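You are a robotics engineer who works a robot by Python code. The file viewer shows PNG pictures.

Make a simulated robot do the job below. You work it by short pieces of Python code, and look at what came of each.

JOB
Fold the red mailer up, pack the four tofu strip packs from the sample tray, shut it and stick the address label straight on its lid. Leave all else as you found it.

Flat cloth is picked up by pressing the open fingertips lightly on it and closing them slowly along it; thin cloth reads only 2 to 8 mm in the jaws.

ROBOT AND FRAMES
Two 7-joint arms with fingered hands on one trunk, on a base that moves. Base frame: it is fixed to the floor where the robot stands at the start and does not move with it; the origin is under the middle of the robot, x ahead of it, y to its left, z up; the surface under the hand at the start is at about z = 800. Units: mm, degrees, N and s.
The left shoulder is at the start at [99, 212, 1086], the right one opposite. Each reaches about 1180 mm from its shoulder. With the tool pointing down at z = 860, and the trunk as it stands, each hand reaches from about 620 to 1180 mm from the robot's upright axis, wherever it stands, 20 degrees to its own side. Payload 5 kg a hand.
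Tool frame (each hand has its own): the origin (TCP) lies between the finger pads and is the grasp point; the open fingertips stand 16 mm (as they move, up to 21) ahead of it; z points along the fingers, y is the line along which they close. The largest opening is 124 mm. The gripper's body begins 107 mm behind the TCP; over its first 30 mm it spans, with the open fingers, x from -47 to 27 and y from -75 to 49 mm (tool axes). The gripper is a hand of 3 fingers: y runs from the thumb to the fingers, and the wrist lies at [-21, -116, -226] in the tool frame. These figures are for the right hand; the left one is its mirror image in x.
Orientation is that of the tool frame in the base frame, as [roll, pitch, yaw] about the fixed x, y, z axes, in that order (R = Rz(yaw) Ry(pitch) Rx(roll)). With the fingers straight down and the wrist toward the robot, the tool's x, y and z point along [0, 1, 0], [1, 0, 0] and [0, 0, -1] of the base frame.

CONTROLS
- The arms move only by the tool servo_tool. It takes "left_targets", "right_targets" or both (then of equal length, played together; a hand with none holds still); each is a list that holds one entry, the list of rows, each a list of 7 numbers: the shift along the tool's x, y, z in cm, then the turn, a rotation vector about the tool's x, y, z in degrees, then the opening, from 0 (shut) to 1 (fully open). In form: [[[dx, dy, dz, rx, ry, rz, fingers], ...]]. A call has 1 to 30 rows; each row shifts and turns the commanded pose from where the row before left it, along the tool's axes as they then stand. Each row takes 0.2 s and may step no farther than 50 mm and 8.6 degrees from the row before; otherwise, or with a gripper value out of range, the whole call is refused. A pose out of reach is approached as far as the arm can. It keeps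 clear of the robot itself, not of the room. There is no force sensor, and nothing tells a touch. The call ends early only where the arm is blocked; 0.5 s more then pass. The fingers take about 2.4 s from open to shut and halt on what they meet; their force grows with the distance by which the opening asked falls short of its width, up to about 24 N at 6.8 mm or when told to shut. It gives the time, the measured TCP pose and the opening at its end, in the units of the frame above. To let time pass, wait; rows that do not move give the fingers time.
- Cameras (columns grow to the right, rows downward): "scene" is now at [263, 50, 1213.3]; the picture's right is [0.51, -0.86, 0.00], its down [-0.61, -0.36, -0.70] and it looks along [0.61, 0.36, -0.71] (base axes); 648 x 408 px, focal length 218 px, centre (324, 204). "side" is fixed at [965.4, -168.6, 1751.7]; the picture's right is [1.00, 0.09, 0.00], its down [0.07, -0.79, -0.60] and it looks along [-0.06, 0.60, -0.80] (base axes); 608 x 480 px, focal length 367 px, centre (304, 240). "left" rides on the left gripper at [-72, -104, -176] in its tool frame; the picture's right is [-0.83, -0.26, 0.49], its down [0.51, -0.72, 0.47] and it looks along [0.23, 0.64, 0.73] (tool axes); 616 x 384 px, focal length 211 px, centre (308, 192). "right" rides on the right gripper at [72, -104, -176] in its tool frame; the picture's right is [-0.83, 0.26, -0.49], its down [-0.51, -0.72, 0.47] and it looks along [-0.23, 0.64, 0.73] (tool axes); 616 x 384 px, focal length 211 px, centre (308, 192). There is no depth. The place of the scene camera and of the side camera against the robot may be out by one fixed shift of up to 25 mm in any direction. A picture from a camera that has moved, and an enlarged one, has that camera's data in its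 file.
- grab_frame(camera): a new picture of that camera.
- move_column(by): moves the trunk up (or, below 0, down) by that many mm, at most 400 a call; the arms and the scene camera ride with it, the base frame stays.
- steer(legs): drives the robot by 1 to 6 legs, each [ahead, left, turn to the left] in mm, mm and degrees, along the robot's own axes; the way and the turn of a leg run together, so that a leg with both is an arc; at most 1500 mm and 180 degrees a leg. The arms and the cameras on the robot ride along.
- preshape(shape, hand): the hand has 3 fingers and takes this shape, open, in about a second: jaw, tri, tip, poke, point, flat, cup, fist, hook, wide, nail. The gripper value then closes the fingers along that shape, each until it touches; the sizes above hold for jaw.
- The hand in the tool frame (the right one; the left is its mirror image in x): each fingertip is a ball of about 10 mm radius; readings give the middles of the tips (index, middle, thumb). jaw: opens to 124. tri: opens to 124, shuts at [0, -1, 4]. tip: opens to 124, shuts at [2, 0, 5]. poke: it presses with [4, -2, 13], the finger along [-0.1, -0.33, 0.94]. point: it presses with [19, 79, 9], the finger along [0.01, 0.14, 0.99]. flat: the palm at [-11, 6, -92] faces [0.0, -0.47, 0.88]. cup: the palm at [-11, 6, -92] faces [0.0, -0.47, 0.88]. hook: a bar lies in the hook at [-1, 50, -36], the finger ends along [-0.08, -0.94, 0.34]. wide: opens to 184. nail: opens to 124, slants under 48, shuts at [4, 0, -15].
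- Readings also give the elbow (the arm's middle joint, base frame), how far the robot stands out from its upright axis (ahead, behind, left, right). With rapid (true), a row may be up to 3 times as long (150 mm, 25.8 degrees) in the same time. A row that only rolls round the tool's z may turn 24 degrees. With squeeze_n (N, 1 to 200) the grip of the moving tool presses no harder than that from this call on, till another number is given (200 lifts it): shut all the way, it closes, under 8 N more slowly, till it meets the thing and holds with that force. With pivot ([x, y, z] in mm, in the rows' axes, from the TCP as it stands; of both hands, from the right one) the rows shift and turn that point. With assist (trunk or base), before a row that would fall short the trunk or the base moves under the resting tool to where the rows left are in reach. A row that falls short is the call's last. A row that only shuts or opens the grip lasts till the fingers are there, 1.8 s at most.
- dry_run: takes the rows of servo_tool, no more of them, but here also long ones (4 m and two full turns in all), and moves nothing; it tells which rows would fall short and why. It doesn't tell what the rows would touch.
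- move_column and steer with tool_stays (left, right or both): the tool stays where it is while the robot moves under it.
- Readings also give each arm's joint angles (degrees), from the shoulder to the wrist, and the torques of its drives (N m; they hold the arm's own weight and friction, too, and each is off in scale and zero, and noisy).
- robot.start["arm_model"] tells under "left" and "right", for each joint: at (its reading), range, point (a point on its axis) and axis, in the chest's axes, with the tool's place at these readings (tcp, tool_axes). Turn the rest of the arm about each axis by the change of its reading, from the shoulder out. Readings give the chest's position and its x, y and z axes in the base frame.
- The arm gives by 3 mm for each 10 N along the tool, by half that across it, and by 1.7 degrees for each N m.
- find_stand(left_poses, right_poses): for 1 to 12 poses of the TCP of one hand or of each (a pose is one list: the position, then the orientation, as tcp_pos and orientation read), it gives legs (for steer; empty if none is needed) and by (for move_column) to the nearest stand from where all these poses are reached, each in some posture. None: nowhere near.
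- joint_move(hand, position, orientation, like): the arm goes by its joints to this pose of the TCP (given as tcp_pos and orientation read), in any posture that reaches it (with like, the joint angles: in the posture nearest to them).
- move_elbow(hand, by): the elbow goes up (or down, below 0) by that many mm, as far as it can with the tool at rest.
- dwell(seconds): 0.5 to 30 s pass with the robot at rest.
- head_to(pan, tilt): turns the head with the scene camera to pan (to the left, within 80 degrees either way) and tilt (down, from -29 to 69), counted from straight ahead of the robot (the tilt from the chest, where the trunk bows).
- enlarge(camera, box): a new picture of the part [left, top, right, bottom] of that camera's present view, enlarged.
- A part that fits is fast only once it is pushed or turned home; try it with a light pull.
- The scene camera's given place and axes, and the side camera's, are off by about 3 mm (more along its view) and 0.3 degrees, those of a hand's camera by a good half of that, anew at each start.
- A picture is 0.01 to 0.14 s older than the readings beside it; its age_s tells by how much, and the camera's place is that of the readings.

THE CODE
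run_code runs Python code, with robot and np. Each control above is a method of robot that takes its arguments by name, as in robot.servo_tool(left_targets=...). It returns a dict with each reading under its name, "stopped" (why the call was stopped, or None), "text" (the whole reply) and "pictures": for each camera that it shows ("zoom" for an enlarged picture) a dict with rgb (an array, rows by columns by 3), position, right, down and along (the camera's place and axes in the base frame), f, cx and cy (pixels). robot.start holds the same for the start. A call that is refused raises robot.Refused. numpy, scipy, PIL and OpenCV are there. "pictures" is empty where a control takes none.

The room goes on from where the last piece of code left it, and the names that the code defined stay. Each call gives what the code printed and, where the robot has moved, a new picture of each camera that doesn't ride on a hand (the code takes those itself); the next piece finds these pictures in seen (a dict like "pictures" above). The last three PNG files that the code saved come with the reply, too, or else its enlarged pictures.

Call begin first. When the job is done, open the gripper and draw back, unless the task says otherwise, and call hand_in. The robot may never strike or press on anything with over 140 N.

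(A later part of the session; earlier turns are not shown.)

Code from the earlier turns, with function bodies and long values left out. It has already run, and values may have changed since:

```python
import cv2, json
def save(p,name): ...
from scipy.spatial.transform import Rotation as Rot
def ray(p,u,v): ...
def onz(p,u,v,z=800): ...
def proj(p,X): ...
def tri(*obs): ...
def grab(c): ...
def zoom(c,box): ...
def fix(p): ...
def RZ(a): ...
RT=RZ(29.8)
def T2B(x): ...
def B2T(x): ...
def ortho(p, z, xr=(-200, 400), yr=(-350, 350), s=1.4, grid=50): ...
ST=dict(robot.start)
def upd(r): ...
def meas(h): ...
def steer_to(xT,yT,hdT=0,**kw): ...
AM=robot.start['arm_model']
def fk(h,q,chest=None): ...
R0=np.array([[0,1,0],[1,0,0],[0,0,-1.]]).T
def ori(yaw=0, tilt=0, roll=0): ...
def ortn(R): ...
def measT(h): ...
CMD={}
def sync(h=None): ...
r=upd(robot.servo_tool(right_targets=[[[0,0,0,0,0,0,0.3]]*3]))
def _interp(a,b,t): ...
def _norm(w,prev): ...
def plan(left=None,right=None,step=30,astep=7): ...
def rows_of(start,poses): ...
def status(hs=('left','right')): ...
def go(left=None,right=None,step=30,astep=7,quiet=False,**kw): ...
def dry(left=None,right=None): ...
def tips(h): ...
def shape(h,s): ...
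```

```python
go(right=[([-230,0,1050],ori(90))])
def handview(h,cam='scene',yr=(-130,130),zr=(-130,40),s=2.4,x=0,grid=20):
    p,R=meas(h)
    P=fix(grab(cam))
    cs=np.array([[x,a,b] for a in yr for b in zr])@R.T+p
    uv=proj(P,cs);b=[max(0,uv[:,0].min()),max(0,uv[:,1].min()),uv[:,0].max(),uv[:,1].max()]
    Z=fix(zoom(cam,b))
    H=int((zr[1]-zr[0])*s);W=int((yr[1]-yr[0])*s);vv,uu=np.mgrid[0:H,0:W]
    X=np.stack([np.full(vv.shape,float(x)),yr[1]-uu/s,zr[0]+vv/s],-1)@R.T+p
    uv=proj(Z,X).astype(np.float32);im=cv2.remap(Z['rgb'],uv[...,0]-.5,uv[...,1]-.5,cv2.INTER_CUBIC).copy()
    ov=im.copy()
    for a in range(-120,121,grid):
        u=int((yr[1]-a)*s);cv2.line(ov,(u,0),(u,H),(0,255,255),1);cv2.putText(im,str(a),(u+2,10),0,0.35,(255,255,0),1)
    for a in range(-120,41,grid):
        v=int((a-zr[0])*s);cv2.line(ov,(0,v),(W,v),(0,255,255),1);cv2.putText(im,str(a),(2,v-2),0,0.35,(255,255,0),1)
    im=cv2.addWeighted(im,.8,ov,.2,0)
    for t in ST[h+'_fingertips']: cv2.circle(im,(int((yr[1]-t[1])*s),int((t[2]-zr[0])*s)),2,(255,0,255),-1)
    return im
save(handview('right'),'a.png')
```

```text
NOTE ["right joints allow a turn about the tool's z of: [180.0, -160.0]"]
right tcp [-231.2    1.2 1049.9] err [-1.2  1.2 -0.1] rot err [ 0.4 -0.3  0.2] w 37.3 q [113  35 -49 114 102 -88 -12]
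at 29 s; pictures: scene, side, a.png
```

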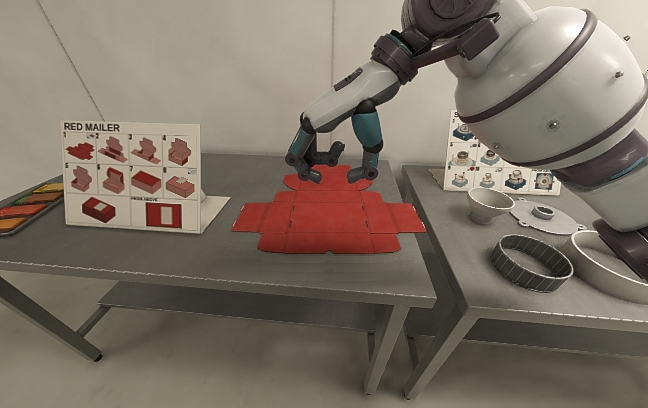

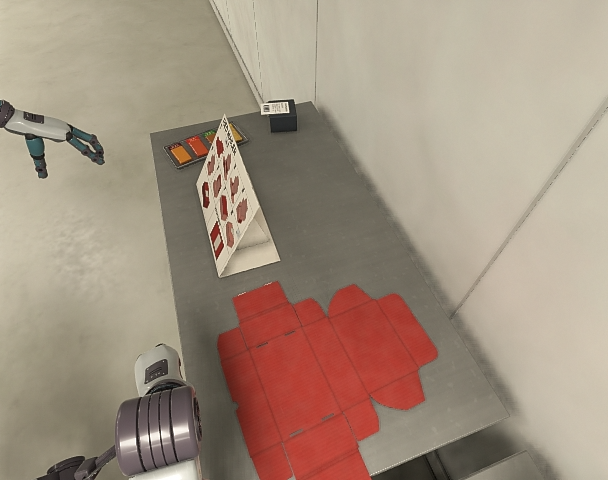

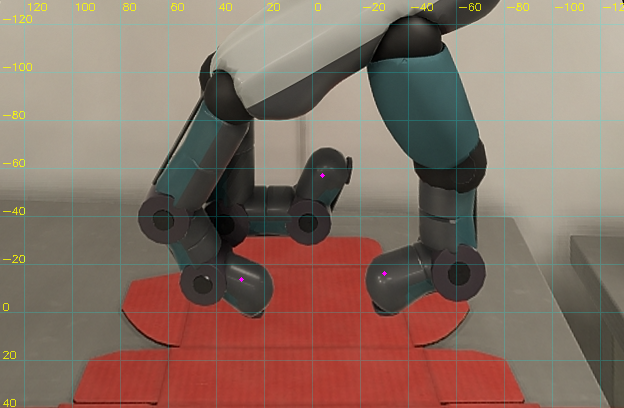

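```python
go(right=[([-270,0,1170],ori(90))])
upd(robot.head_to(pan=0,tilt=10))
def grip(h,g,n=2,**kw):
    return go(**{h:[(None,None,g)]*n},quiet=True,**kw)
ims=[]
def hv(label,**kw):
    im=handview('right',s=1.9,yr=(-130,150),**kw);cv2.putText(im,label,(330,40),0,0.7,(255,255,255),2);ims.append(im);print(label,ST['right_fingertips'],ST['right_gripper_width'])
hv('nail .3')
big=handview('right',s=7,yr=(-75,75),zr=(-45,15),grid=10)
shape('right','jaw');hv('jaw 1')
grip('right',0.4);hv('jaw .4')
grip('right',0.0);hv('jaw 0')
shape('right','poke');hv('poke 1')
shape('right','point');hv('point')
shape('right','flat');hv('flat')
shape('right','hook');hv('hook')
shape('right','wide');hv('wide')
shape('right','tip');grip('right',0.0);hv('tip 0')
shape('right','fist');hv('fist')
shape('right','cup');hv('cup')
def tile(ims,c=2):
    h=max(i.shape[0] for i in ims);w=max(i.shape[1] for i in ims);r=(len(ims)+c-1)//c
    o=np.zeros((r*h,c*w,3),np.uint8)
    for k,i in enumerate(ims): o[k//c*h:k//c*h+i.shape[0],k%c*w:k%c*w+i.shape[1]]=i
    return o
save(big,'a.png');save(tile(ims[:6]),'b.png');save(tile(ims[6:]),'c.png')
```

```text
NOTE ["right joints allow a turn about the tool's z of: [140.0, -110.0]"]
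right tcp [-272.4   -0.7 1170.1] err [-2.4 -0.7  0.1] rot err [ 0.3 -0.2  0. ] w 37.3 q [125  32 -46 111 110 -93  -4]
nail .3 [[4.1, 29.3, -13.7], [-12.9, -4.5, -57.0], [2.8, -30.0, -15.9]] 37.3
jaw 1 [[7.8, 69.2, 5.0], [-16.5, 64.9, 6.4], [0.2, -71.9, 2.6]] 116.4
NOTE ["right joints allow a turn about the tool's z of: [140.0, -110.0]"]
jaw .4 [[8.1, 33.1, 5.5], [-14.8, 33.6, 5.2], [-0.2, -32.0, 3.0]] 47.2
NOTE ["right joints allow a turn about the tool's z of: [140.0, -110.0]"]
jaw 0 [[9.5, 5.0, 4.8], [-16.4, 2.6, 3.5], [-0.6, -7.0, 3.2]] 0.0
poke 1 [[3.7, 5.7, 5.0], [-12.7, -4.9, -51.2], [18.0, -1.4, -42.5]] 0.0
point [[18.9, 81.8, -1.8], [-14.2, -8.7, -65.5], [24.8, 40.0, -33.9]] 0.0
flat [[16.0, 116.1, -27.4], [-16.4, 123.6, -14.9], [52.0, 68.2, -57.3]] 118.8
hook [[12.7, 46.3, -16.8], [-15.0, 48.7, -11.9], [60.9, 61.8, -52.1]] 39.9
wide [[9.6, 99.8, -19.2], [-16.1, 99.3, -16.8], [7.6, -96.2, -13.6]] 153.5
NOTE ["right joints allow a turn about the tool's z of: [140.0, -110.0]"]
tip 0 [[4.8, 2.9, 5.4], [-13.1, -4.0, -59.0], [-0.4, -11.0, 3.6]] 0.1
fist [[9.3, -5.9, -68.7], [-13.8, -9.7, -63.2], [27.1, 24.5, -24.0]] 0.1
cup [[24.2, 115.6, -27.1], [-13.1, 130.1, -22.7], [67.7, 47.9, -41.4]] 52.7
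at 52 s; pictures: scene, side, a.png, b.png, c.png
```

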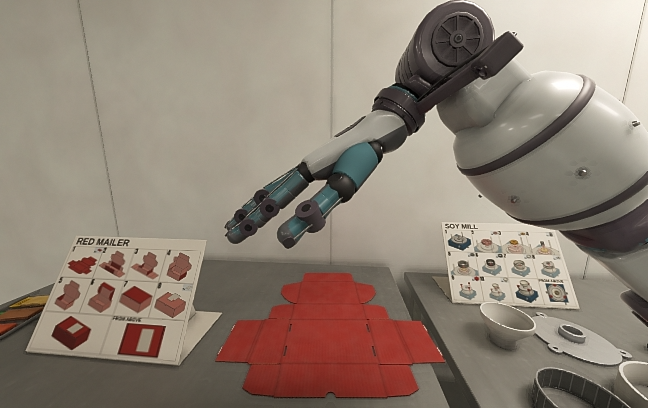

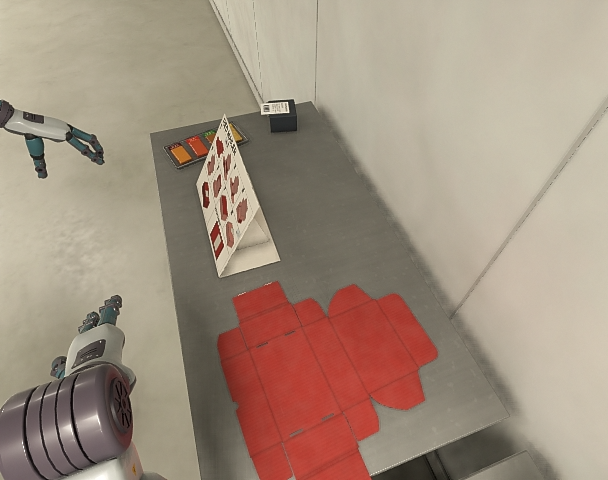

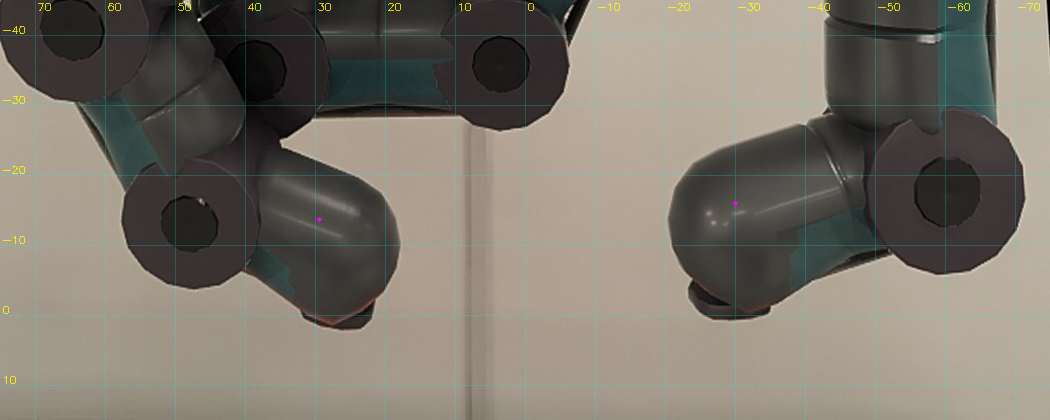

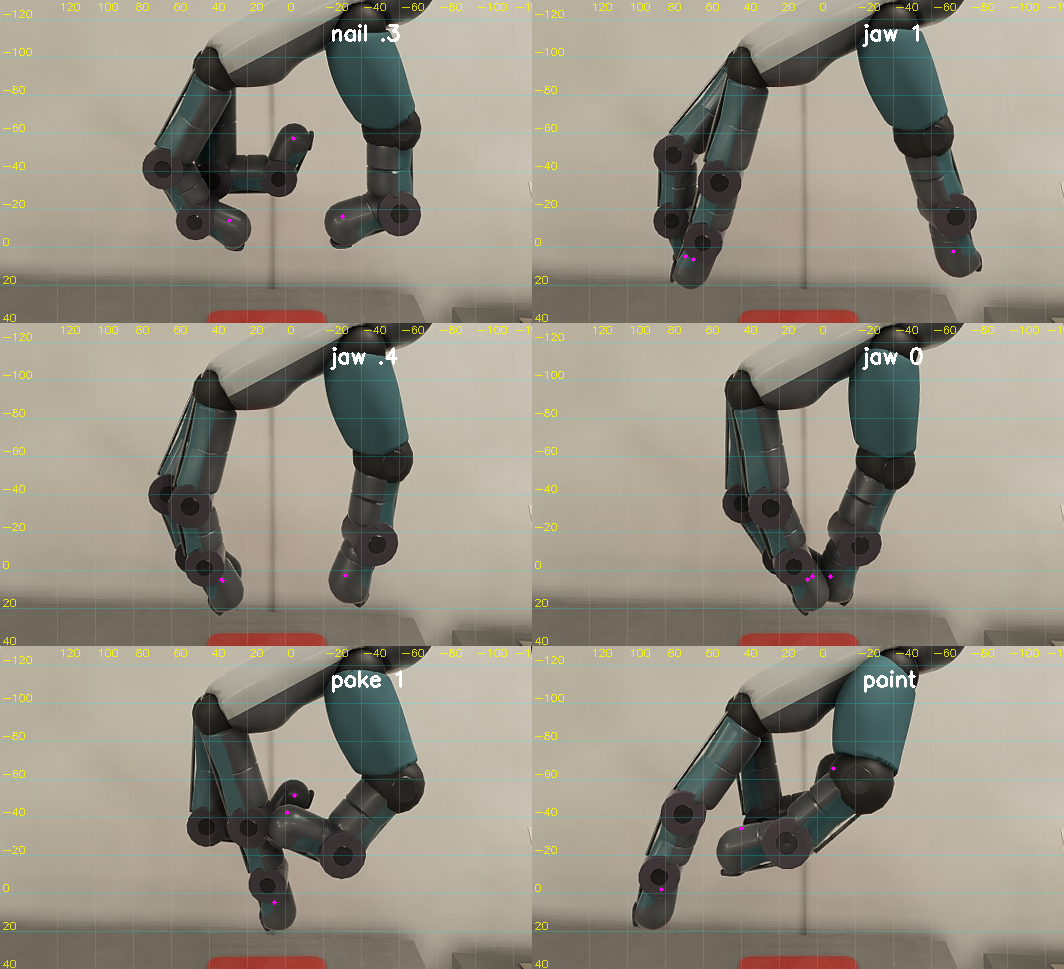

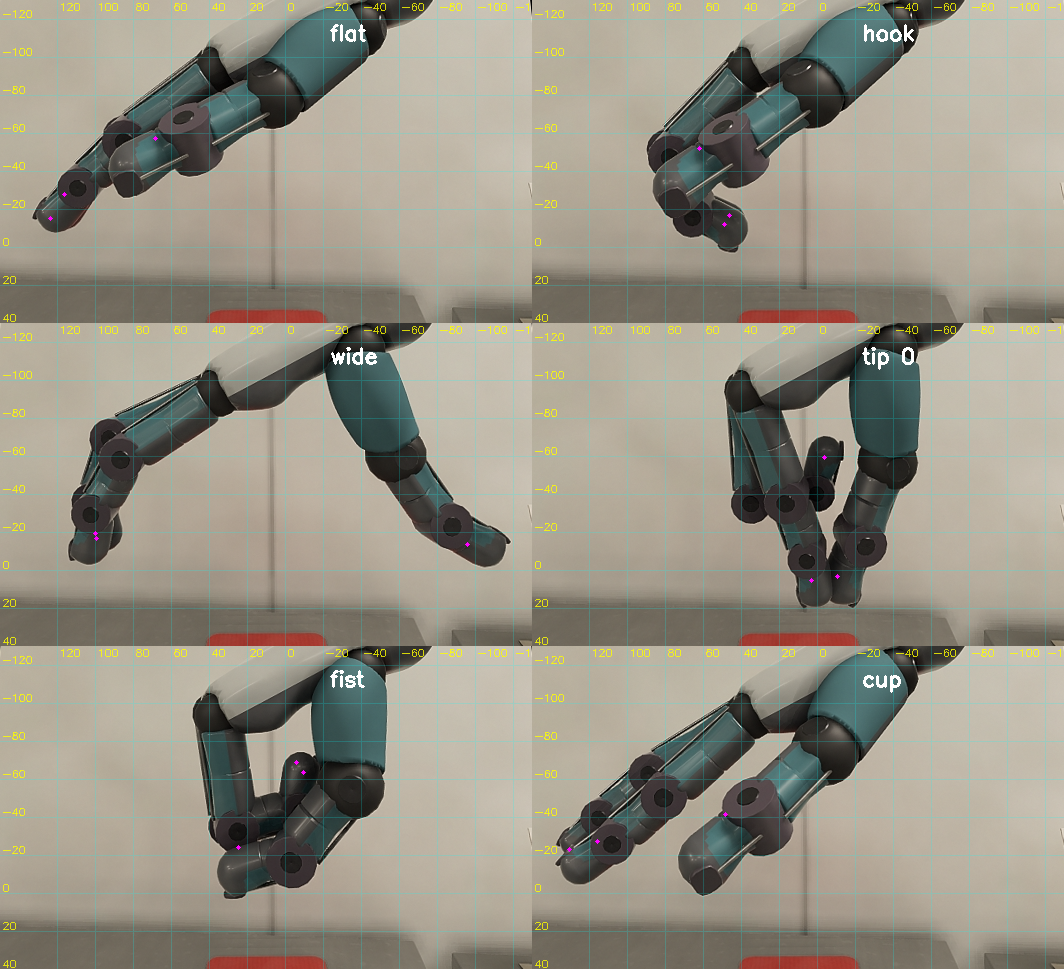

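```python
_go_src=True
def go(left=None,right=None,step=30,astep=7,quiet=False,**kw):
    out=plan(left,right,step,astep);hs=list(out);n=len(out[hs[0]])
    for s in range(0,n,30):
        args={h+'_targets':[rows_of(CMD[h],out[h][s:s+30])] for h in hs}
        r=upd(robot.servo_tool(**args,**kw))
        for h in hs: CMD[h]=list(out[h][min(s+30,n)-1])
        if r['stopped']:
            print('STOPPED',r['stopped'])
            status(hs)
            for h in hs: sync(h)
            raise RuntimeError('stopped')
        extra=[l for l in r['text'].split('\n') if not any(l.startswith(k) for k in('clock','left_','right_','trunk travel','robot x','stands','chest','head')) and 'allow a turn' not in l]
        if extra: print('NOTE',extra)
    if not quiet: status(hs)
    return r
def segd(a,b,P):
    d=b-a;t=np.clip((P-a)@d/(d@d),0,1);return np.linalg.norm(P-(a+t[:,None]*d),axis=1).min()
cA=np.array([-82,358,798.]);cB=np.array([73,351,1060.]);cC=np.array([-45,785,798.]);cD=np.array([101,754,1062.])
CARD=np.array([(1-s)*((1-t)*cA+t*cB)+s*((1-t)*cC+t*cD) for s in np.linspace(0,1,25) for t in np.linspace(0,1,16)])
def armpts(h):
    P,R,pts,_=fk(h,ST[h+'_joint angles']);return B2T(pts)
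def cardclear(h='left'):
    a=armpts(h);p,R=measT(h);cam=p+R@np.array([-72 if h=='left' else 72,-104,-176])
    print('card clearance: upper',round(segd(a[2],a[3],CARD)-70),'fore',round(min(segd(a[3],a[4],CARD)-70,segd(a[4],a[5],CARD)-85)),'hand',round(segd(a[5],p,CARD)-50),'cam',round(np.linalg.norm(CARD-cam,axis=1).min()-30),'elbow',a[3],'wrist',a[5])
shape('right','nail');grip('right',0.3)
go(right=[([-200,-200,1020],ori(30))])
upd(robot.head_to(pan=0,tilt=38))
dry(left=[([-250,250,1050],ori(-45)),([-100,80,960],ori(-80)),([0,40,820],ori(-90))])
go(left=[([-250,250,1050],ori(-45))]);cardclear()
```

```text
right tcp [-202.  -198.7 1019.3] err [-2.   1.3 -0.7] rot err [ 0.1 -0.  -0. ] w 36.3 q [110  62 -49 127  81 -85  31]
left hand would fall short: row 3 (row 3: joint 2 at its end (1 is at the shoulder); short by 5.0 mm and 0.0 degrees; another posture of the arm reaches the last pose; with assist the robot looks for a place from which the rows are in reach)
left fingertips at the last pose, as now bent (base frame): [[921.0, 93.0, 816.0], [942.0, 105.0, 815.0], [857.0, 221.0, 818.0]]
left tcp [-249.8  252.  1048.5] err [ 0.2  2.  -1.5] rot err [ 0.1 -0.2 -0.1] w 123.6 q [ 14 111  39 126 113 -53   3]
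card clearance: upper 648 fore 359 hand 241 cam 446 elbow [-638.5  651.7 1255.9] wrist [-315.7  348.9 1274.4]
at 63 s; pictures: scene, side
```

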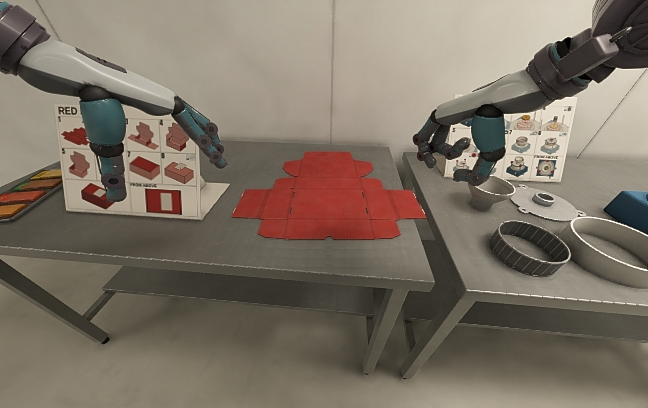

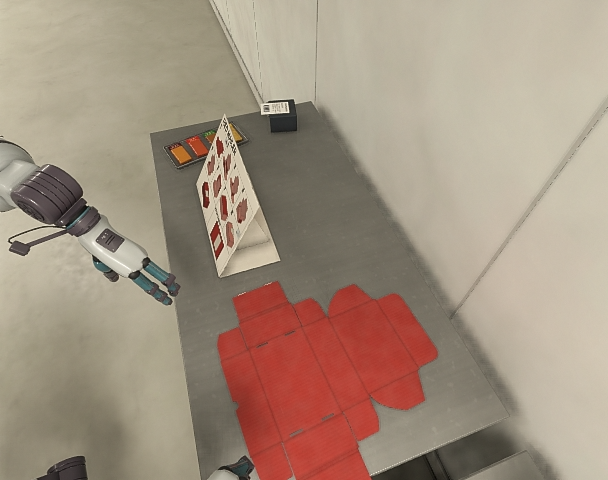

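```python
import itertools
qr=np.array(ST['right_joint angles']);cp=np.array(ST['chest position']);cR=np.array(ST['chest axes']).T
Pr,Rr,ptr,_=fk('right',qr);M=np.diag([1,-1,1])
best=[]
for s in itertools.product([1,-1],repeat=7):
    P,R,pt,_=fk('left',qr*np.array(s))
    best.append((np.linalg.norm(M@cR.T@(Pr-cp)-cR.T@(P-cp))+np.linalg.norm((ptr-cp)@cR@M-(pt-cp)@cR),s))
print(sorted(best)[:3])
from scipy.optimize import least_squares
def ik(h,pT,RTt,q0,w=0.02,chest=None,qref=None):
    p=T2B(pT);R=RT@RTt;rg=np.array(AM[h]['range']);qref=np.array(q0 if qref is None else qref,float)
    def f(q):
        P,Rm,_,_=fk(h,q,chest)
        return np.r_[P-p,np.degrees(Rot.from_matrix(R.T@Rm).as_rotvec())*3,w*(q-qref)]
    s=least_squares(f,np.clip(q0,rg[:,0]+1,rg[:,1]-1),bounds=(rg[:,0],rg[:,1]))
    return s.x,np.linalg.norm(s.fun[:6])
for q0 in ([110,62,-49,127,81,-85,31],[110,62,49,127,-81,-85,-31],[110,62,-49,127,81,-85,-31],ST['left_joint angles']):
    for pose in (([-250,250,1050],ori(-45)),([0,40,820],ori(-90))):
        q,e=ik('left',*pose,q0);print(q,round(e,1),B2T(fk('left',q)[2][3]))
```

```text
[(np.float64(0.4746158349498577), (1, 1, 1, 1, 1, 1, 1)), (np.float64(50.42629961400797), (1, 1, 1, 1, 1, 1, -1)), (np.float64(68.89071766312316), (1, 1, 1, 1, -1, -1, 1))]
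[108.8  69.8 -42.2 126.7  97.1 -82.4  11.6] 0.0 [-548.8  654.1 1056.3]
[102.5  27.2 -54.8  78.1  91.  -82.3 -47.4] 0.0 [-325.4  406.2  929.7]
[ 170.   -23.   119.1  142.4  -79.5 -113.3  172. ] 156.4 [-396.8   56.  1388.4]
[152.7 -23.  147.   94.8 -74.5 -89.3 172. ] 138.9 [-321.1   45.1 1260.8]
[110.4  70.4 -44.2 126.7  97.4 -81.5  11.5] 0.0 [-551.7  655.7 1061.6]
[102.6  27.3 -55.1  78.1  91.2 -82.2 -47.4] 0.0 [-325.3  406.7  930.7]
[ 14.4 111.3  39.1 126.7 113.2 -53.4   3.2] 0.0 [-638.4  651.1 1257.4]
[-56.3 147.   88.8  78.3 117.1 -62.  -52.7] 0.7 [-315.6  444.4 1068.4]
at 63 s; pictures: none, as the robot has not moved
```

```python
r=upd(robot.move_elbow(hand='left',by=-220));print(r['stopped'],r['text'].split('\n')[-1]);status(['left']);cardclear()
dry(left=[([-100,80,960],ori(-80)),([0,40,820],ori(-90))])
```

```text
None head pan, tilt: [-0.1, 37.9]
left tcp [-249.5  251.7 1048.5] err [ 0.5  1.7 -1.5] rot err [ 0.1 -0.2 -0.2] w 123.6 q [-64 107 128 127  98 -78  10]
card clearance: upper 513 fore 360 hand 241 cam 445 elbow [-566.2  661.5 1082.7] wrist [-316.3  350.2 1274.9]
left hand would fall short: row 2 (row 2: joint 2 at its end (1 is at the shoulder); short by 7.0 mm and 0.0 degrees; another posture of the arm reaches the last pose; with assist the robot looks for a place from which the rows are in reach)
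left fingertips at the last pose, as now bent (base frame): [[920.0, 92.0, 816.0], [943.0, 104.0, 815.0], [857.0, 221.0, 818.0]]
at 67 s; pictures: scene, side
```

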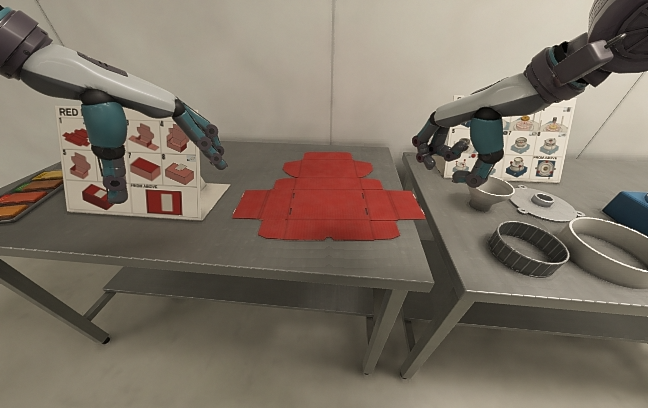

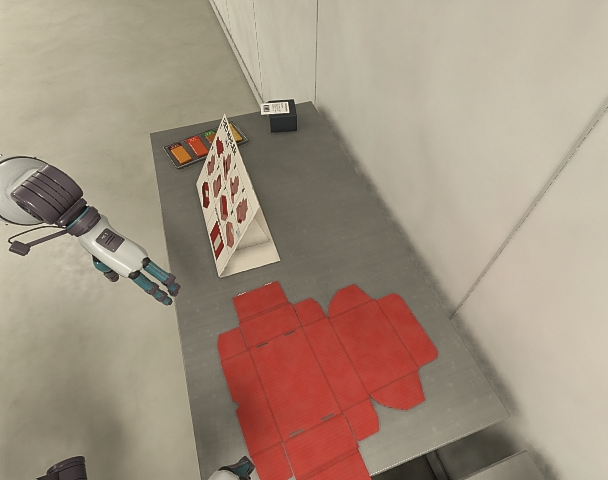

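```python
def jmove(h,pT,R,like):
    e=Rot.from_matrix(RT@R).as_euler('xyz',degrees=True)
    r=upd(robot.joint_move(hand=h,position=[float(x) for x in T2B(pT)],orientation=[float(x) for x in e],like=[float(x) for x in like]))
    CMD[h][0]=np.array(pT,float);CMD[h][1]=R;print(r['stopped'],r['text'].split('\n')[-1]);status([h])
q0=np.array(ST['left_joint angles']);q1,e=ik('left',[-290,250,1100],ori(-45),[116,73,-52,127,98,-78,10]);print(q1,e)
for t in np.linspace(0,1,7): print(B2T(fk('left',q0+(q1-q0)*t)[0]))
```

```text
[121.   73.1 -48.8 128.5 104.  -82.9  14. ] 0.001340157312382475
[-248.9  252.9 1049.7]
[-262.1  306.5 1073.8]
[-283.7  362.  1085.4]
[-300.3  386.6 1080.8]
[-300.6  366.4 1073.6]
[-292.1  311.2 1080.1]
[-290.  250. 1100.]
at 67 s; pictures: none, as the robot has not moved
```

```python
jmove('left',[-290,250,1100],ori(-45),q1);cardclear()
dry(left=[([-100,80,960],ori(-80)),([0,40,820],ori(-90))])
go(left=[([-100,80,960],ori(-80),0.7)]);cardclear()
```

```text
None head pan, tilt: [-0.1, 37.9]
left tcp [-287.5  249.6 1101.4] err [ 2.5 -0.4  1.4] rot err [0.1 0.  0. ] w 123.7 q [118  72 -46 128 103 -84  14]
card clearance: upper 516 fore 420 hand 298 cam 504 elbow [-563.5  661.4 1094.4] wrist [-355.8  346.1 1326.2]
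every row is in reach
left fingertips at the last pose, as now bent (base frame): [[920.0, 92.0, 816.0], [942.0, 103.0, 815.0], [857.0, 220.0, 818.0]]
left tcp [-100.7   80.1  960.7] err [-0.7  0.1  0.7] rot err [0.2 0.1 0.2] w 90.2 q [112  41 -57 100  98 -81 -23]
card clearance: upper 288 fore 166 hand 211 cam 292 elbow [-362.9  504.8 1006.4] wrist [-100.6  196.1 1185.7]
at 81 s; pictures: scene, side
```

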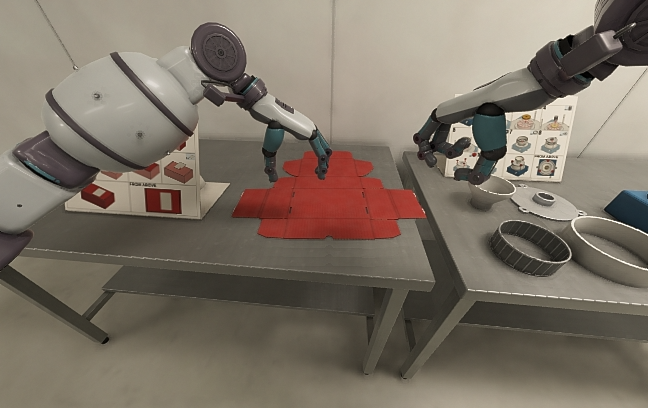

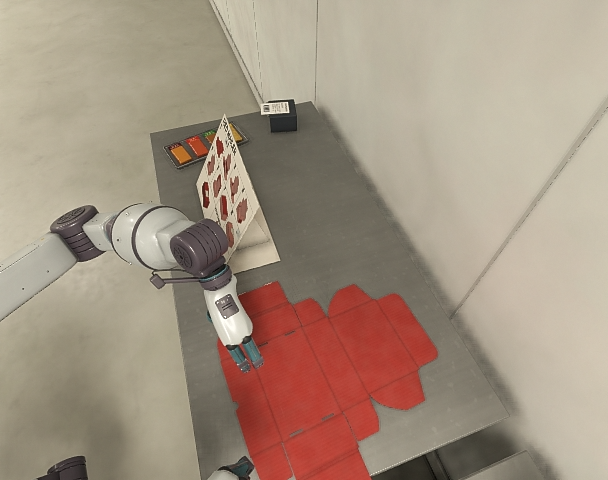

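```python
def jac(h):
    P,R,pts,axs=fk(h,ST[h+'_joint angles'])
    return np.array([np.cross(a,(P-p)/1000) for p,a in zip(pts,axs)])@RT   # 7x3 in T axes
def tau(h): return np.array(ST[h+'_joint torques'])
def force(h,t0):
    J=jac(h);W=np.array([1,1,1,1.5,3,3,3.])
    return np.linalg.lstsq(J*W[:,None],(tau(h)-t0)*W,rcond=None)[0]
go(left=[([0,45,880],ori(-90))]);cardclear()
go(left=[([0,45,832],ori(-90))],step=15);cardclear()
t0=tau('left')
for z in range(828,810,-2):
    go(left=[([0,45,z],)],quiet=True)
    F=force('left',t0)
    print(z,measT('left')[0],'F',F,tips('left')[:,2],ST['left_fingertips'])
    if F[2]<-7: break
```

```text
left tcp [ -0.2  45.4 879.9] err [-0.2  0.4 -0.1] rot err [-0.2 -0.1 -0. ] w 88.2 q [109  29 -60  78  97 -82 -46]
card clearance: upper 230 fore 82 hand 152 cam 207 elbow [-317.6  419.8  981. ] wrist [  20.3  161.6 1105.3]
left tcp [  1.3  44.9 833.4] err [ 1.3 -0.1  1.4] rot err [-0.2 -0.1 -0. ] w 88.2 q [107  29 -61  78  96 -79 -48]
card clearance: upper 223 fore 67 hand 146 cam 197 elbow [-321.7  420.5  959.7] wrist [  23.1  160.1 1057.5]
828 [ -0.8  44.  828. ] F [-0.1  0.6 -0.2] [823.  823.8 824.7] [[-9.1, 52.9, 5.2], [14.9, 52.9, 4.4], [0.1, -53.1, 3.1]]
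826 [ -0.2  44.9 826.7] F [ 0.  -0.1 -0.5] [821.7 822.5 823.4] [[-9.1, 52.9, 5.2], [14.9, 52.9, 4.4], [0.1, -53.1, 3.1]]
824 [ -0.1  44.2 824. ] F [ 0.3  0.  -0.6] [819.  819.8 820.7] [[-9.1, 52.9, 5.2], [14.9, 52.9, 4.4], [0.1, -53.1, 3.1]]
822 [  1.5  44.8 824.3] F [-0.3 -0.5 -1.4] [819.3 820.1 821. ] [[-9.1, 52.9, 5.2], [14.9, 52.9, 4.4], [0.1, -53.1, 3.1]]
820 [  0.3  43.8 820.6] F [ 0.2  0.2 -0.2] [815.6 816.4 817.3] [[-9.1, 52.9, 5.2], [14.9, 52.9, 4.4], [0.1, -53.1, 3.1]]
818 [ -1.4  44.9 818.6] F [-0.2  0.  -1.2] [813.6 814.4 815.3] [[-9.1, 52.9, 5.2], [14.9, 52.9, 4.4], [0.1, -53.1, 3.1]]
816 [ -1.3  44.8 818.3] F [-0.   0.3 -4.1] [813.3 814.2 814.9] [[-9.1, 52.9, 5.2], [14.9, 52.9, 4.4], [0.1, -53.1, 3.1]]
814 [ -0.7  43.5 818.2] F [-0.3  0.  -6.7] [813.3 814.8 814.6] [[-9.1, 52.9, 5.2], [14.6, 53.5, 3.9], [-0.2, -55.1, 3.2]]
812 [  0.   43.7 820. ] F [  1.4  -0.4 -11.2] [815.1 814.9 815.7] [[-9.1, 52.9, 5.2], [15.2, 52.1, 5.5], [-0.3, -54.0, 3.9]]
at 88 s; pictures: scene, side
```

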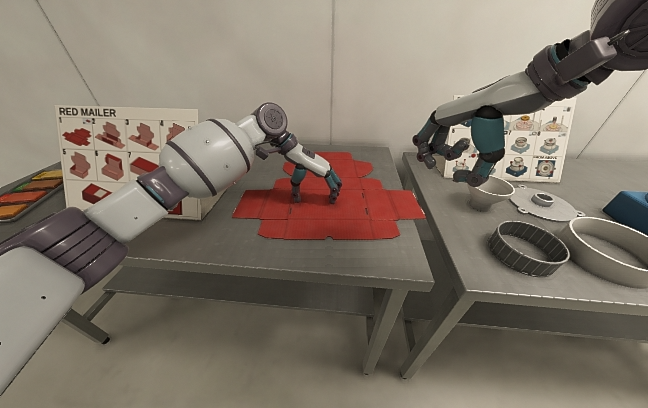

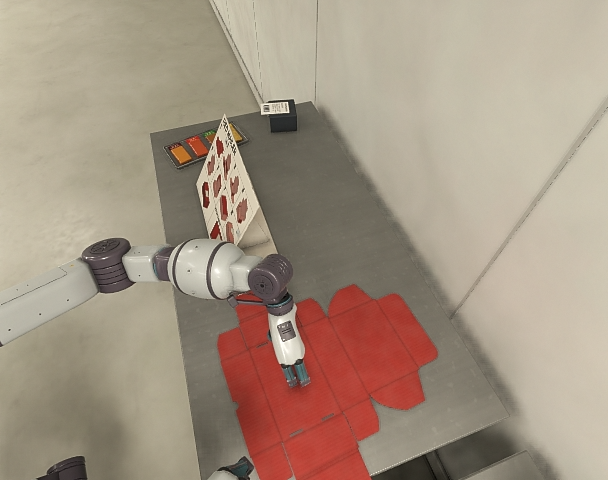

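```python
def at(pt,R,off): return np.array(pt,float)-R@np.array(off,float)
THN=np.array([2.8,-23,-1.])   # right thumb nail tip at nail 0.3
Rn=ori(0,4)
dry(right=[(at([-170,-80,860],Rn,THN),Rn),(at([-170,-80,800],Rn,THN),Rn),(at([-76,-80,875],Rn,THN),Rn),(at([-20,-80,850],Rn,THN),Rn)])
go(right=[(at([-170,-80,860],Rn,THN),Rn)])
go(right=[(at([-170,-80,812],Rn,THN),Rn)],step=15)
def probe(h,d,n,step=1.5,lim=3,t0=None,show=True):
    d=np.array(d,float);d/=np.linalg.norm(d)
    if t0 is None: t0=tau(h)
    for i in range(n):
        go(**{h:[(CMD[h][0]+d*step,)]},quiet=True);F=force(h,t0)
        if show: print('cmd',CMD[h][0],'meas',measT(h)[0],'F',F)
        if F@d>lim: return True
    return False
probe('right',[0,0,-1],12,1.5,3)
print(ST['right_fingertips'])
def look(cam,ptT,size=120,name=None):
    P=grab(cam);P=fix(P) if cam in('scene','side') else P
    X=T2B(ptT);c=proj(P,X);dist=(X-np.array(P['position']))@np.array(P['along']);w=size*P['f']/dist
    H,W=P['rgb'].shape[:2];h=w*H/W
    l=np.clip(c[0]-w,0,W-2*w) if 2*w<W else 0;t=np.clip(c[1]-h,0,H-2*h) if 2*h<H else 0
    Z=zoom(cam,[l,t,min(W,l+2*w),min(H,t+2*h)]);Z=fix(Z) if cam in('scene','side') else Z
    if name: save(Z,name)
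    return Z
look('right',[-160,-80,800],70,'a.png');look('left',[-160,-80,800],90,'b.png');look('scene',[-160,-80,800],90,'c.png')
```

```text
every row is in reach
right fingertips at the last pose, as now bent (base frame): [[976.0, 69.0, 865.0], [954.0, 37.0, 905.0], [926.0, 39.0, 864.0]]
right tcp [-149.3  -83.1  861.3] err [-2.3 -0.3  0.7] rot err [0.1 0.1 0. ] w 36.3 q [103  44 -64 128  42 -96  71]
right tcp [-148.   -82.8  811.5] err [-1.   0.  -1.1] rot err [0.1 0.1 0. ] w 36.3 q [ 99  44 -67 127  36 -93  72]
cmd [-147.   -82.8  811.1] meas [-147.4  -82.6  809.7] F [ 0.3 -0.  -0.6]
cmd [-147.   -82.8  809.6] meas [-149.7  -81.1  809.3] F [ 0.9  0.1 -0.9]
cmd [-147.   -82.8  808.1] meas [-149.7  -82.2  808.5] F [ 0.1  0.1 -0.8]
cmd [-147.   -82.8  806.6] meas [-147.9  -82.4  806.5] F [ 0.4  0.  -0.8]
cmd [-147.   -82.8  805.1] meas [-148.9  -81.9  803.2] F [ 0.7  0.2 -0.8]
cmd [-147.   -82.8  803.6] meas [-150.8  -82.6  804.3] F [ 0.7  0.2 -1.3]
cmd [-147.   -82.8  802.1] meas [-148.4  -83.   799.9] F [ 0.1 -0.1 -0.3]
cmd [-147.   -82.8  800.6] meas [-149.5  -83.   798.7] F [ 0.   0.  -0.4]
cmd [-147.   -82.8  799.1] meas [-149.2  -81.4  797.2] F [-0.5 -0.2  0.3]
cmd [-147.   -82.8  797.6] meas [-147.5  -82.3  797.6] F [-0.2  0.6 -2.4]
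cmd [-147.   -82.8  796.1] meas [-147.8  -82.1  797.1] F [ 0.7  0.3 -5. ]
[[3.6, 29.2, -15.0], [-13.5, -4.5, -56.1], [2.7, -30.4, -15.3]]
at 99 s; pictures: scene, side, a.png, b.png, c.png
```

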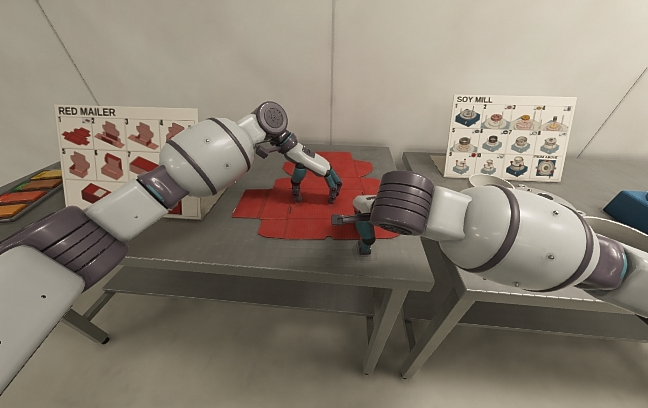

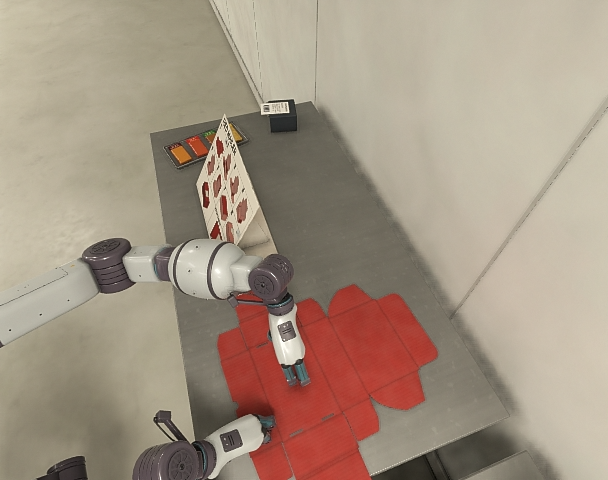

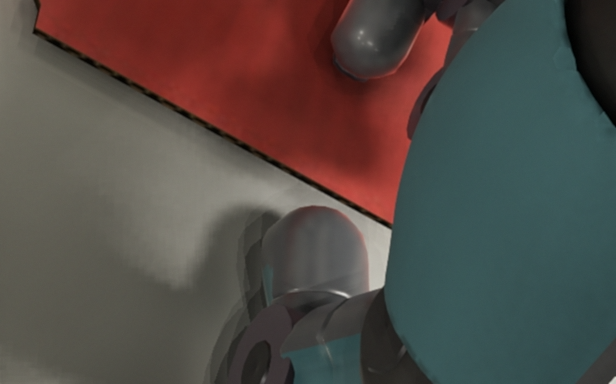

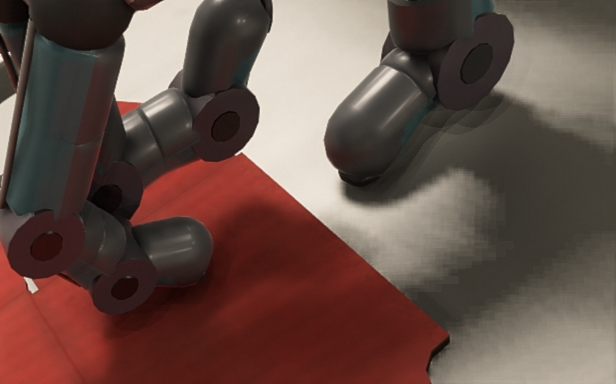

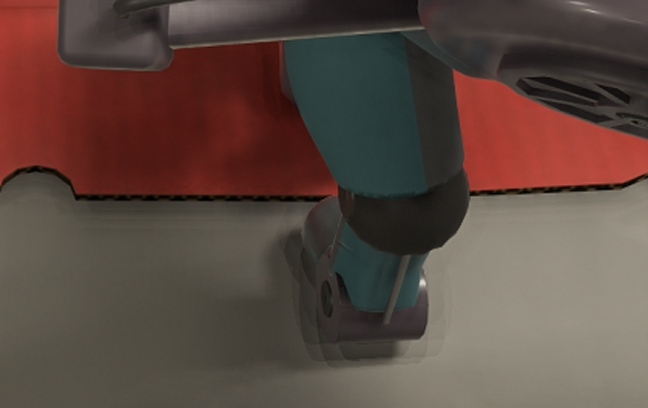

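```python
def cmdpt(h,off): return CMD[h][0]+CMD[h][1]@np.array(off,float)
def measpt(h,off):
    p,R=measT(h);return p+R@np.array(off,float)
print(cmdpt('right',THN))
Rn=ori(0,7)
go(right=[(at([-168,-80,803],Rn,THN),Rn)])
t0=tau('right')
probe('right',[0,0,-1],12,1.2,2.0,t0)
print(cmdpt('right',THN),ST['right_fingertips'])
ims=[]
for i in range(9):
    go(right=[(CMD['right'][0]+[2,0,0],)],quiet=True)
    F=force('right',t0);print(cmdpt('right',THN),measpt('right',THN),F,ST['right_fingertips'][2])
    if i>=3: ims.append(look('left',[-158,-80,802],35)['rgb'][40:340,100:520])
    if F[0]>6: break
save(tile(ims,3),'a.png')
```

```text
[-170.   -80.   795.5]
right tcp [-147.2  -82.1  803.6] err [-2.1  0.7 -1.2] rot err [0.3 0.  0.2] w 37.2 q [ 98  45 -68 129  32 -91  73]
cmd [-145.   -82.8  803.6] meas [-145.9  -81.6  802.4] F [-0.4 -0.1 -0.1]
cmd [-145.   -82.8  802.4] meas [-147.7  -82.6  802.4] F [-1.2 -0.1  0.7]
cmd [-145.   -82.8  801.2] meas [-146.7  -81.8  799.8] F [-0.2  0.4 -0.5]
cmd [-145.   -82.8  800. ] meas [-146.5  -81.3  797.7] F [-0.9 -0.2  0.1]
cmd [-145.   -82.8  798.8] meas [-146.4  -81.4  797.3] F [-0.5 -0.3 -2.1]
[-168.  -80.  797.] [[3.8, 29.0, -14.6], [-13.5, -4.5, -56.1], [2.7, -30.4, -15.3]]
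[-166.  -80.  797.] [-168.   -78.9  795.9] [-1.   0.  -0.6] [2.7, -30.4, -15.3]
[-164.  -80.  797.] [-164.7  -79.7  796.7] [-0.6 -0.1 -0.7] [2.7, -30.4, -15.3]
[-162.  -80.  797.] [-163.9  -79.6  796.1] [-0.6  0.2 -0.3] [2.7, -30.4, -15.3]
[-160.  -80.  797.] [-161.1  -78.8  796.7] [-0.7  0.4  0.1] [2.7, -30.4, -15.3]
[-158.  -80.  797.] [-158.6  -80.   796.3] [-0.6  0.2  0.4] [2.3, -28.8, -18.2]
[-156.  -80.  797.] [-158.1  -79.3  796.3] [ 1.7  0.4 -0.6] [3.3, -30.3, -15.8]
[-154.  -80.  797.] [-155.9  -81.3  796.5] [ 2.8  0.6 -0. ] [3.3, -30.3, -15.8]
[-152.  -80.  797.] [-154.9  -80.   795.5] [3.1 0.9 0.5] [2.3, -31.0, -15.7]
[-150.  -80.  797.] [-152.6  -81.5  796. ] [2.8 1.1 1.2] [2.3, -31.0, -15.7]
at 107 s; pictures: scene, side, a.png
```

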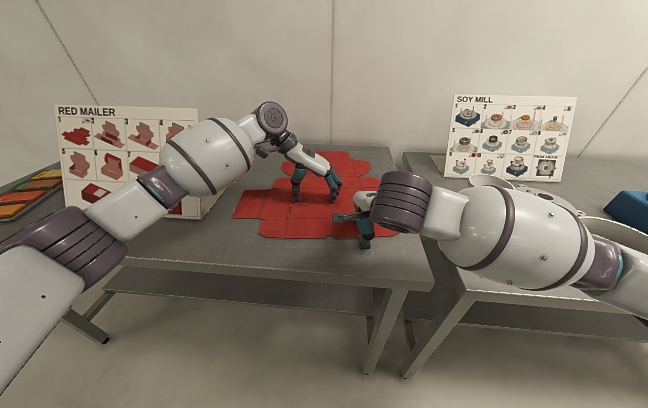

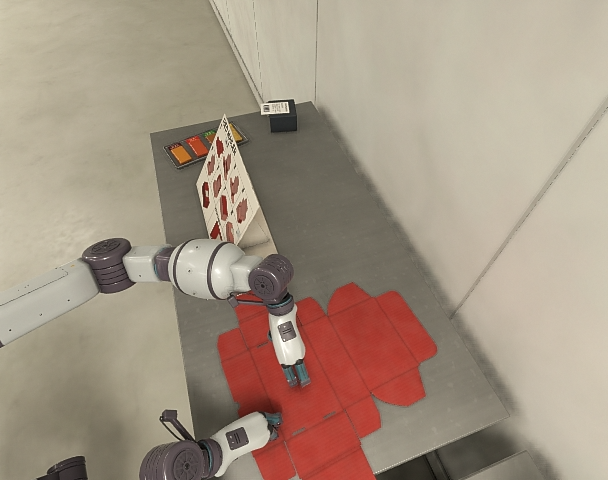

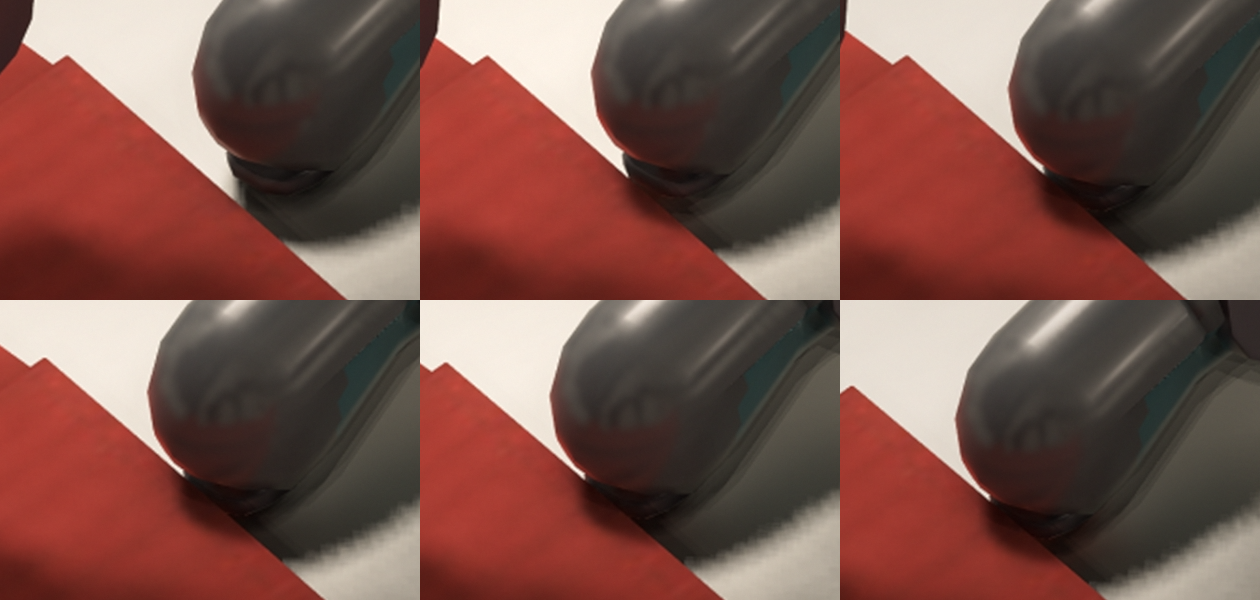

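```python
Hx=-72.;Hz=799.
def arcpt(th,r=78): return np.array([Hx-r*np.cos(np.radians(th)),-80,Hz+r*np.sin(np.radians(th))])
ims=[]
for th in (3,8,16,25):
    go(right=[(at(arcpt(th),Rn,THN),Rn)],step=4,quiet=True)
    F=force('right',t0);print(th,measpt('right',THN),F,ST['right_fingertips'][2])
    ims.append(look('left',arcpt(th),60)['rgb'])
save(tile(ims,2),'a.png')
```

```text
3 [-152.1  -80.7  801.9] [-0.8  0.   1. ] [3.3, -27.4, -16.7]
8 [-150.9  -80.8  809.5] [-0.7  0.3  0.7] [2.9, -29.3, -16.5]
16 [-148.7  -79.8  820.3] [0.3 0.4 0.2] [2.9, -29.3, -16.5]
25 [-144.   -79.9  830.5] [ 0.8  0.5 -0.1] [2.9, -29.3, -16.5]
at 110 s; pictures: scene, side, a.png
```

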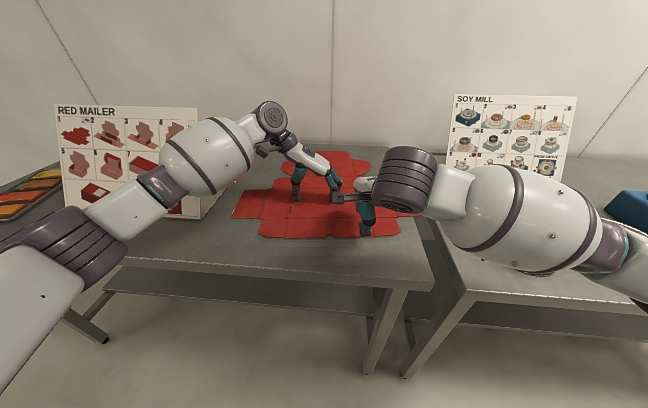

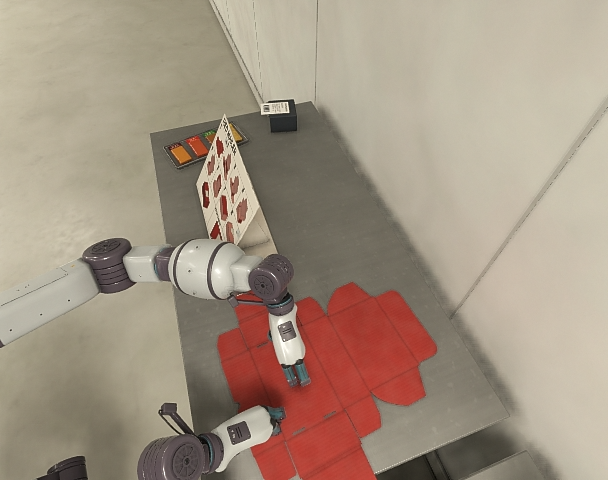

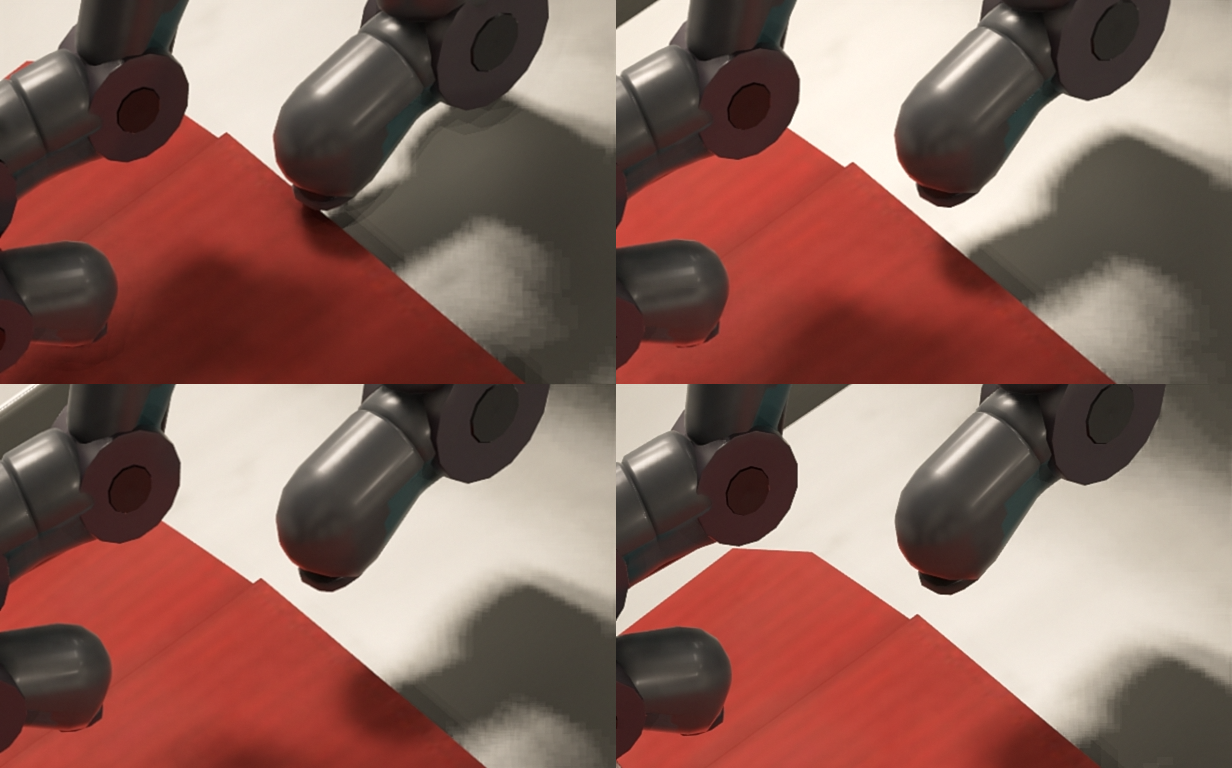

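```python
tl0=tau('left')
go(left=[([0,45,807],)],step=3)
print(force('left',tl0),ST['left_fingertips'])
Rn=ori(0,2.5)
go(right=[(at([-165,-70,825],Rn,THN),Rn,0.36),(at([-165,-70,803],Rn,THN),Rn)],step=15)
t0=tau('right')
probe('right',[0,0,-1],14,1.2,5.0,t0)
print(cmdpt('right',THN),ST['right_fingertips'])
ims=[]
for i in range(10):
    go(right=[(CMD['right'][0]+[2,0,0],)],quiet=True)
    F=force('right',t0);print(cmdpt('right',THN),measpt('right',THN),F,ST['right_fingertips'][2],ST['right_fingertips'][0])
    if i>=4: ims.append(look('left',[-155,-70,802],35)['rgb'][40:340,100:520])
    if F[0]>9: break
save(tile(ims,3),'a.png')
```

```text
left tcp [  1.3  44.2 818.4] err [ 1.3 -0.8 11.4] rot err [ 0.  -0.2 -0. ] w 86.3 q [106  29 -61  78  96 -79 -48]
[-0.   0.6 -8. ] [[-7.7, 52.4, 4.7], [16.1, 52.4, 3.9], [1.0, -53.2, 4.0]]
right tcp [-143.4  -71.9  802.3] err [-1.4  0.9 -0.7] rot err [0.2 0.  0.1] w 44.1 q [ 99  42 -68 126  37 -93  72]
cmd [-142.   -72.8  801.8] meas [-143.4  -71.1  801.4] F [-0.4 -0.2  0.1]
cmd [-142.   -72.8  800.6] meas [-144.2  -72.1  800.2] F [-0.8 -0.4  0.2]
cmd [-142.   -72.8  799.4] meas [-144.9  -71.9  799.3] F [-0.7 -0.5  0.2]
cmd [-142.   -72.8  798.2] meas [-143.8  -70.9  797.5] F [-0.9 -0.7 -0.4]
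cmd [-142.   -72.8  797. ] meas [-144.2  -70.8  797.2] F [-0.4 -1.1 -1.9]
cmd [-142.   -72.8  795.8] meas [-143.3  -71.8  797.1] F [-0.9 -1.  -3.6]
cmd [-142.   -72.8  794.6] meas [-143.3  -71.7  797.6] F [-1.4 -1.3 -7.4]
[-165.   -70.   794.6] [[2.9, 31.9, -15.2], [-13.5, -4.5, -56.1], [2.8, -32.8, -16.3]]
[-163.   -70.   794.6] [-165.7  -67.8  798. ] [ 0.6 -2.4 -6.3] [2.8, -32.8, -16.3] [2.9, 31.4, -15.4]
[-161.   -70.   794.6] [-165.7  -69.4  796.7] [ 2.3 -0.2 -6.9] [2.8, -32.8, -16.3] [2.9, 31.4, -15.4]
[-159.   -70.   794.6] [-162.7  -69.7  798.1] [ 1.8 -0.3 -6.2] [2.8, -32.8, -16.3] [2.3, 32.1, -15.4]
[-157.   -70.   794.6] [-159.3  -69.7  797.1] [ 1.5 -1.  -6. ] [2.8, -32.8, -16.3] [3.7, 33.0, -14.4]
[-155.   -70.   794.6] [-157.3  -69.8  797.2] [ 1.5 -0.5 -7.5] [2.8, -32.8, -16.3] [2.8, 31.6, -14.0]
[-153.   -70.   794.6] [-154.7  -69.2  796.5] [ 1.6 -0.4 -5.6] [2.8, -32.8, -16.3] [2.9, 32.7, -14.5]
[-151.   -70.   794.6] [-152.6  -70.2  798.1] [ 1.4  0.1 -4.8] [2.8, -32.8, -16.3] [3.6, 32.2, -14.9]
[-149.   -70.   794.6] [-150.7  -69.5  797.5] [ 0.2 -0.4 -5. ] [2.8, -32.8, -16.3] [3.0, 32.6, -15.3]
[-147.   -70.   794.6] [-149.9  -70.8  798. ] [ 1.6  0.  -4.9] [2.8, -32.8, -16.3] [3.3, 32.5, -15.2]
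[-145.   -70.   794.6] [-148.1  -69.   798.7] [ 4.3 -0.3 -4.8] [2.8, -33.9, -15.7] [3.3, 32.5, -15.2]
at 122 s; pictures: scene, side, a.png
```

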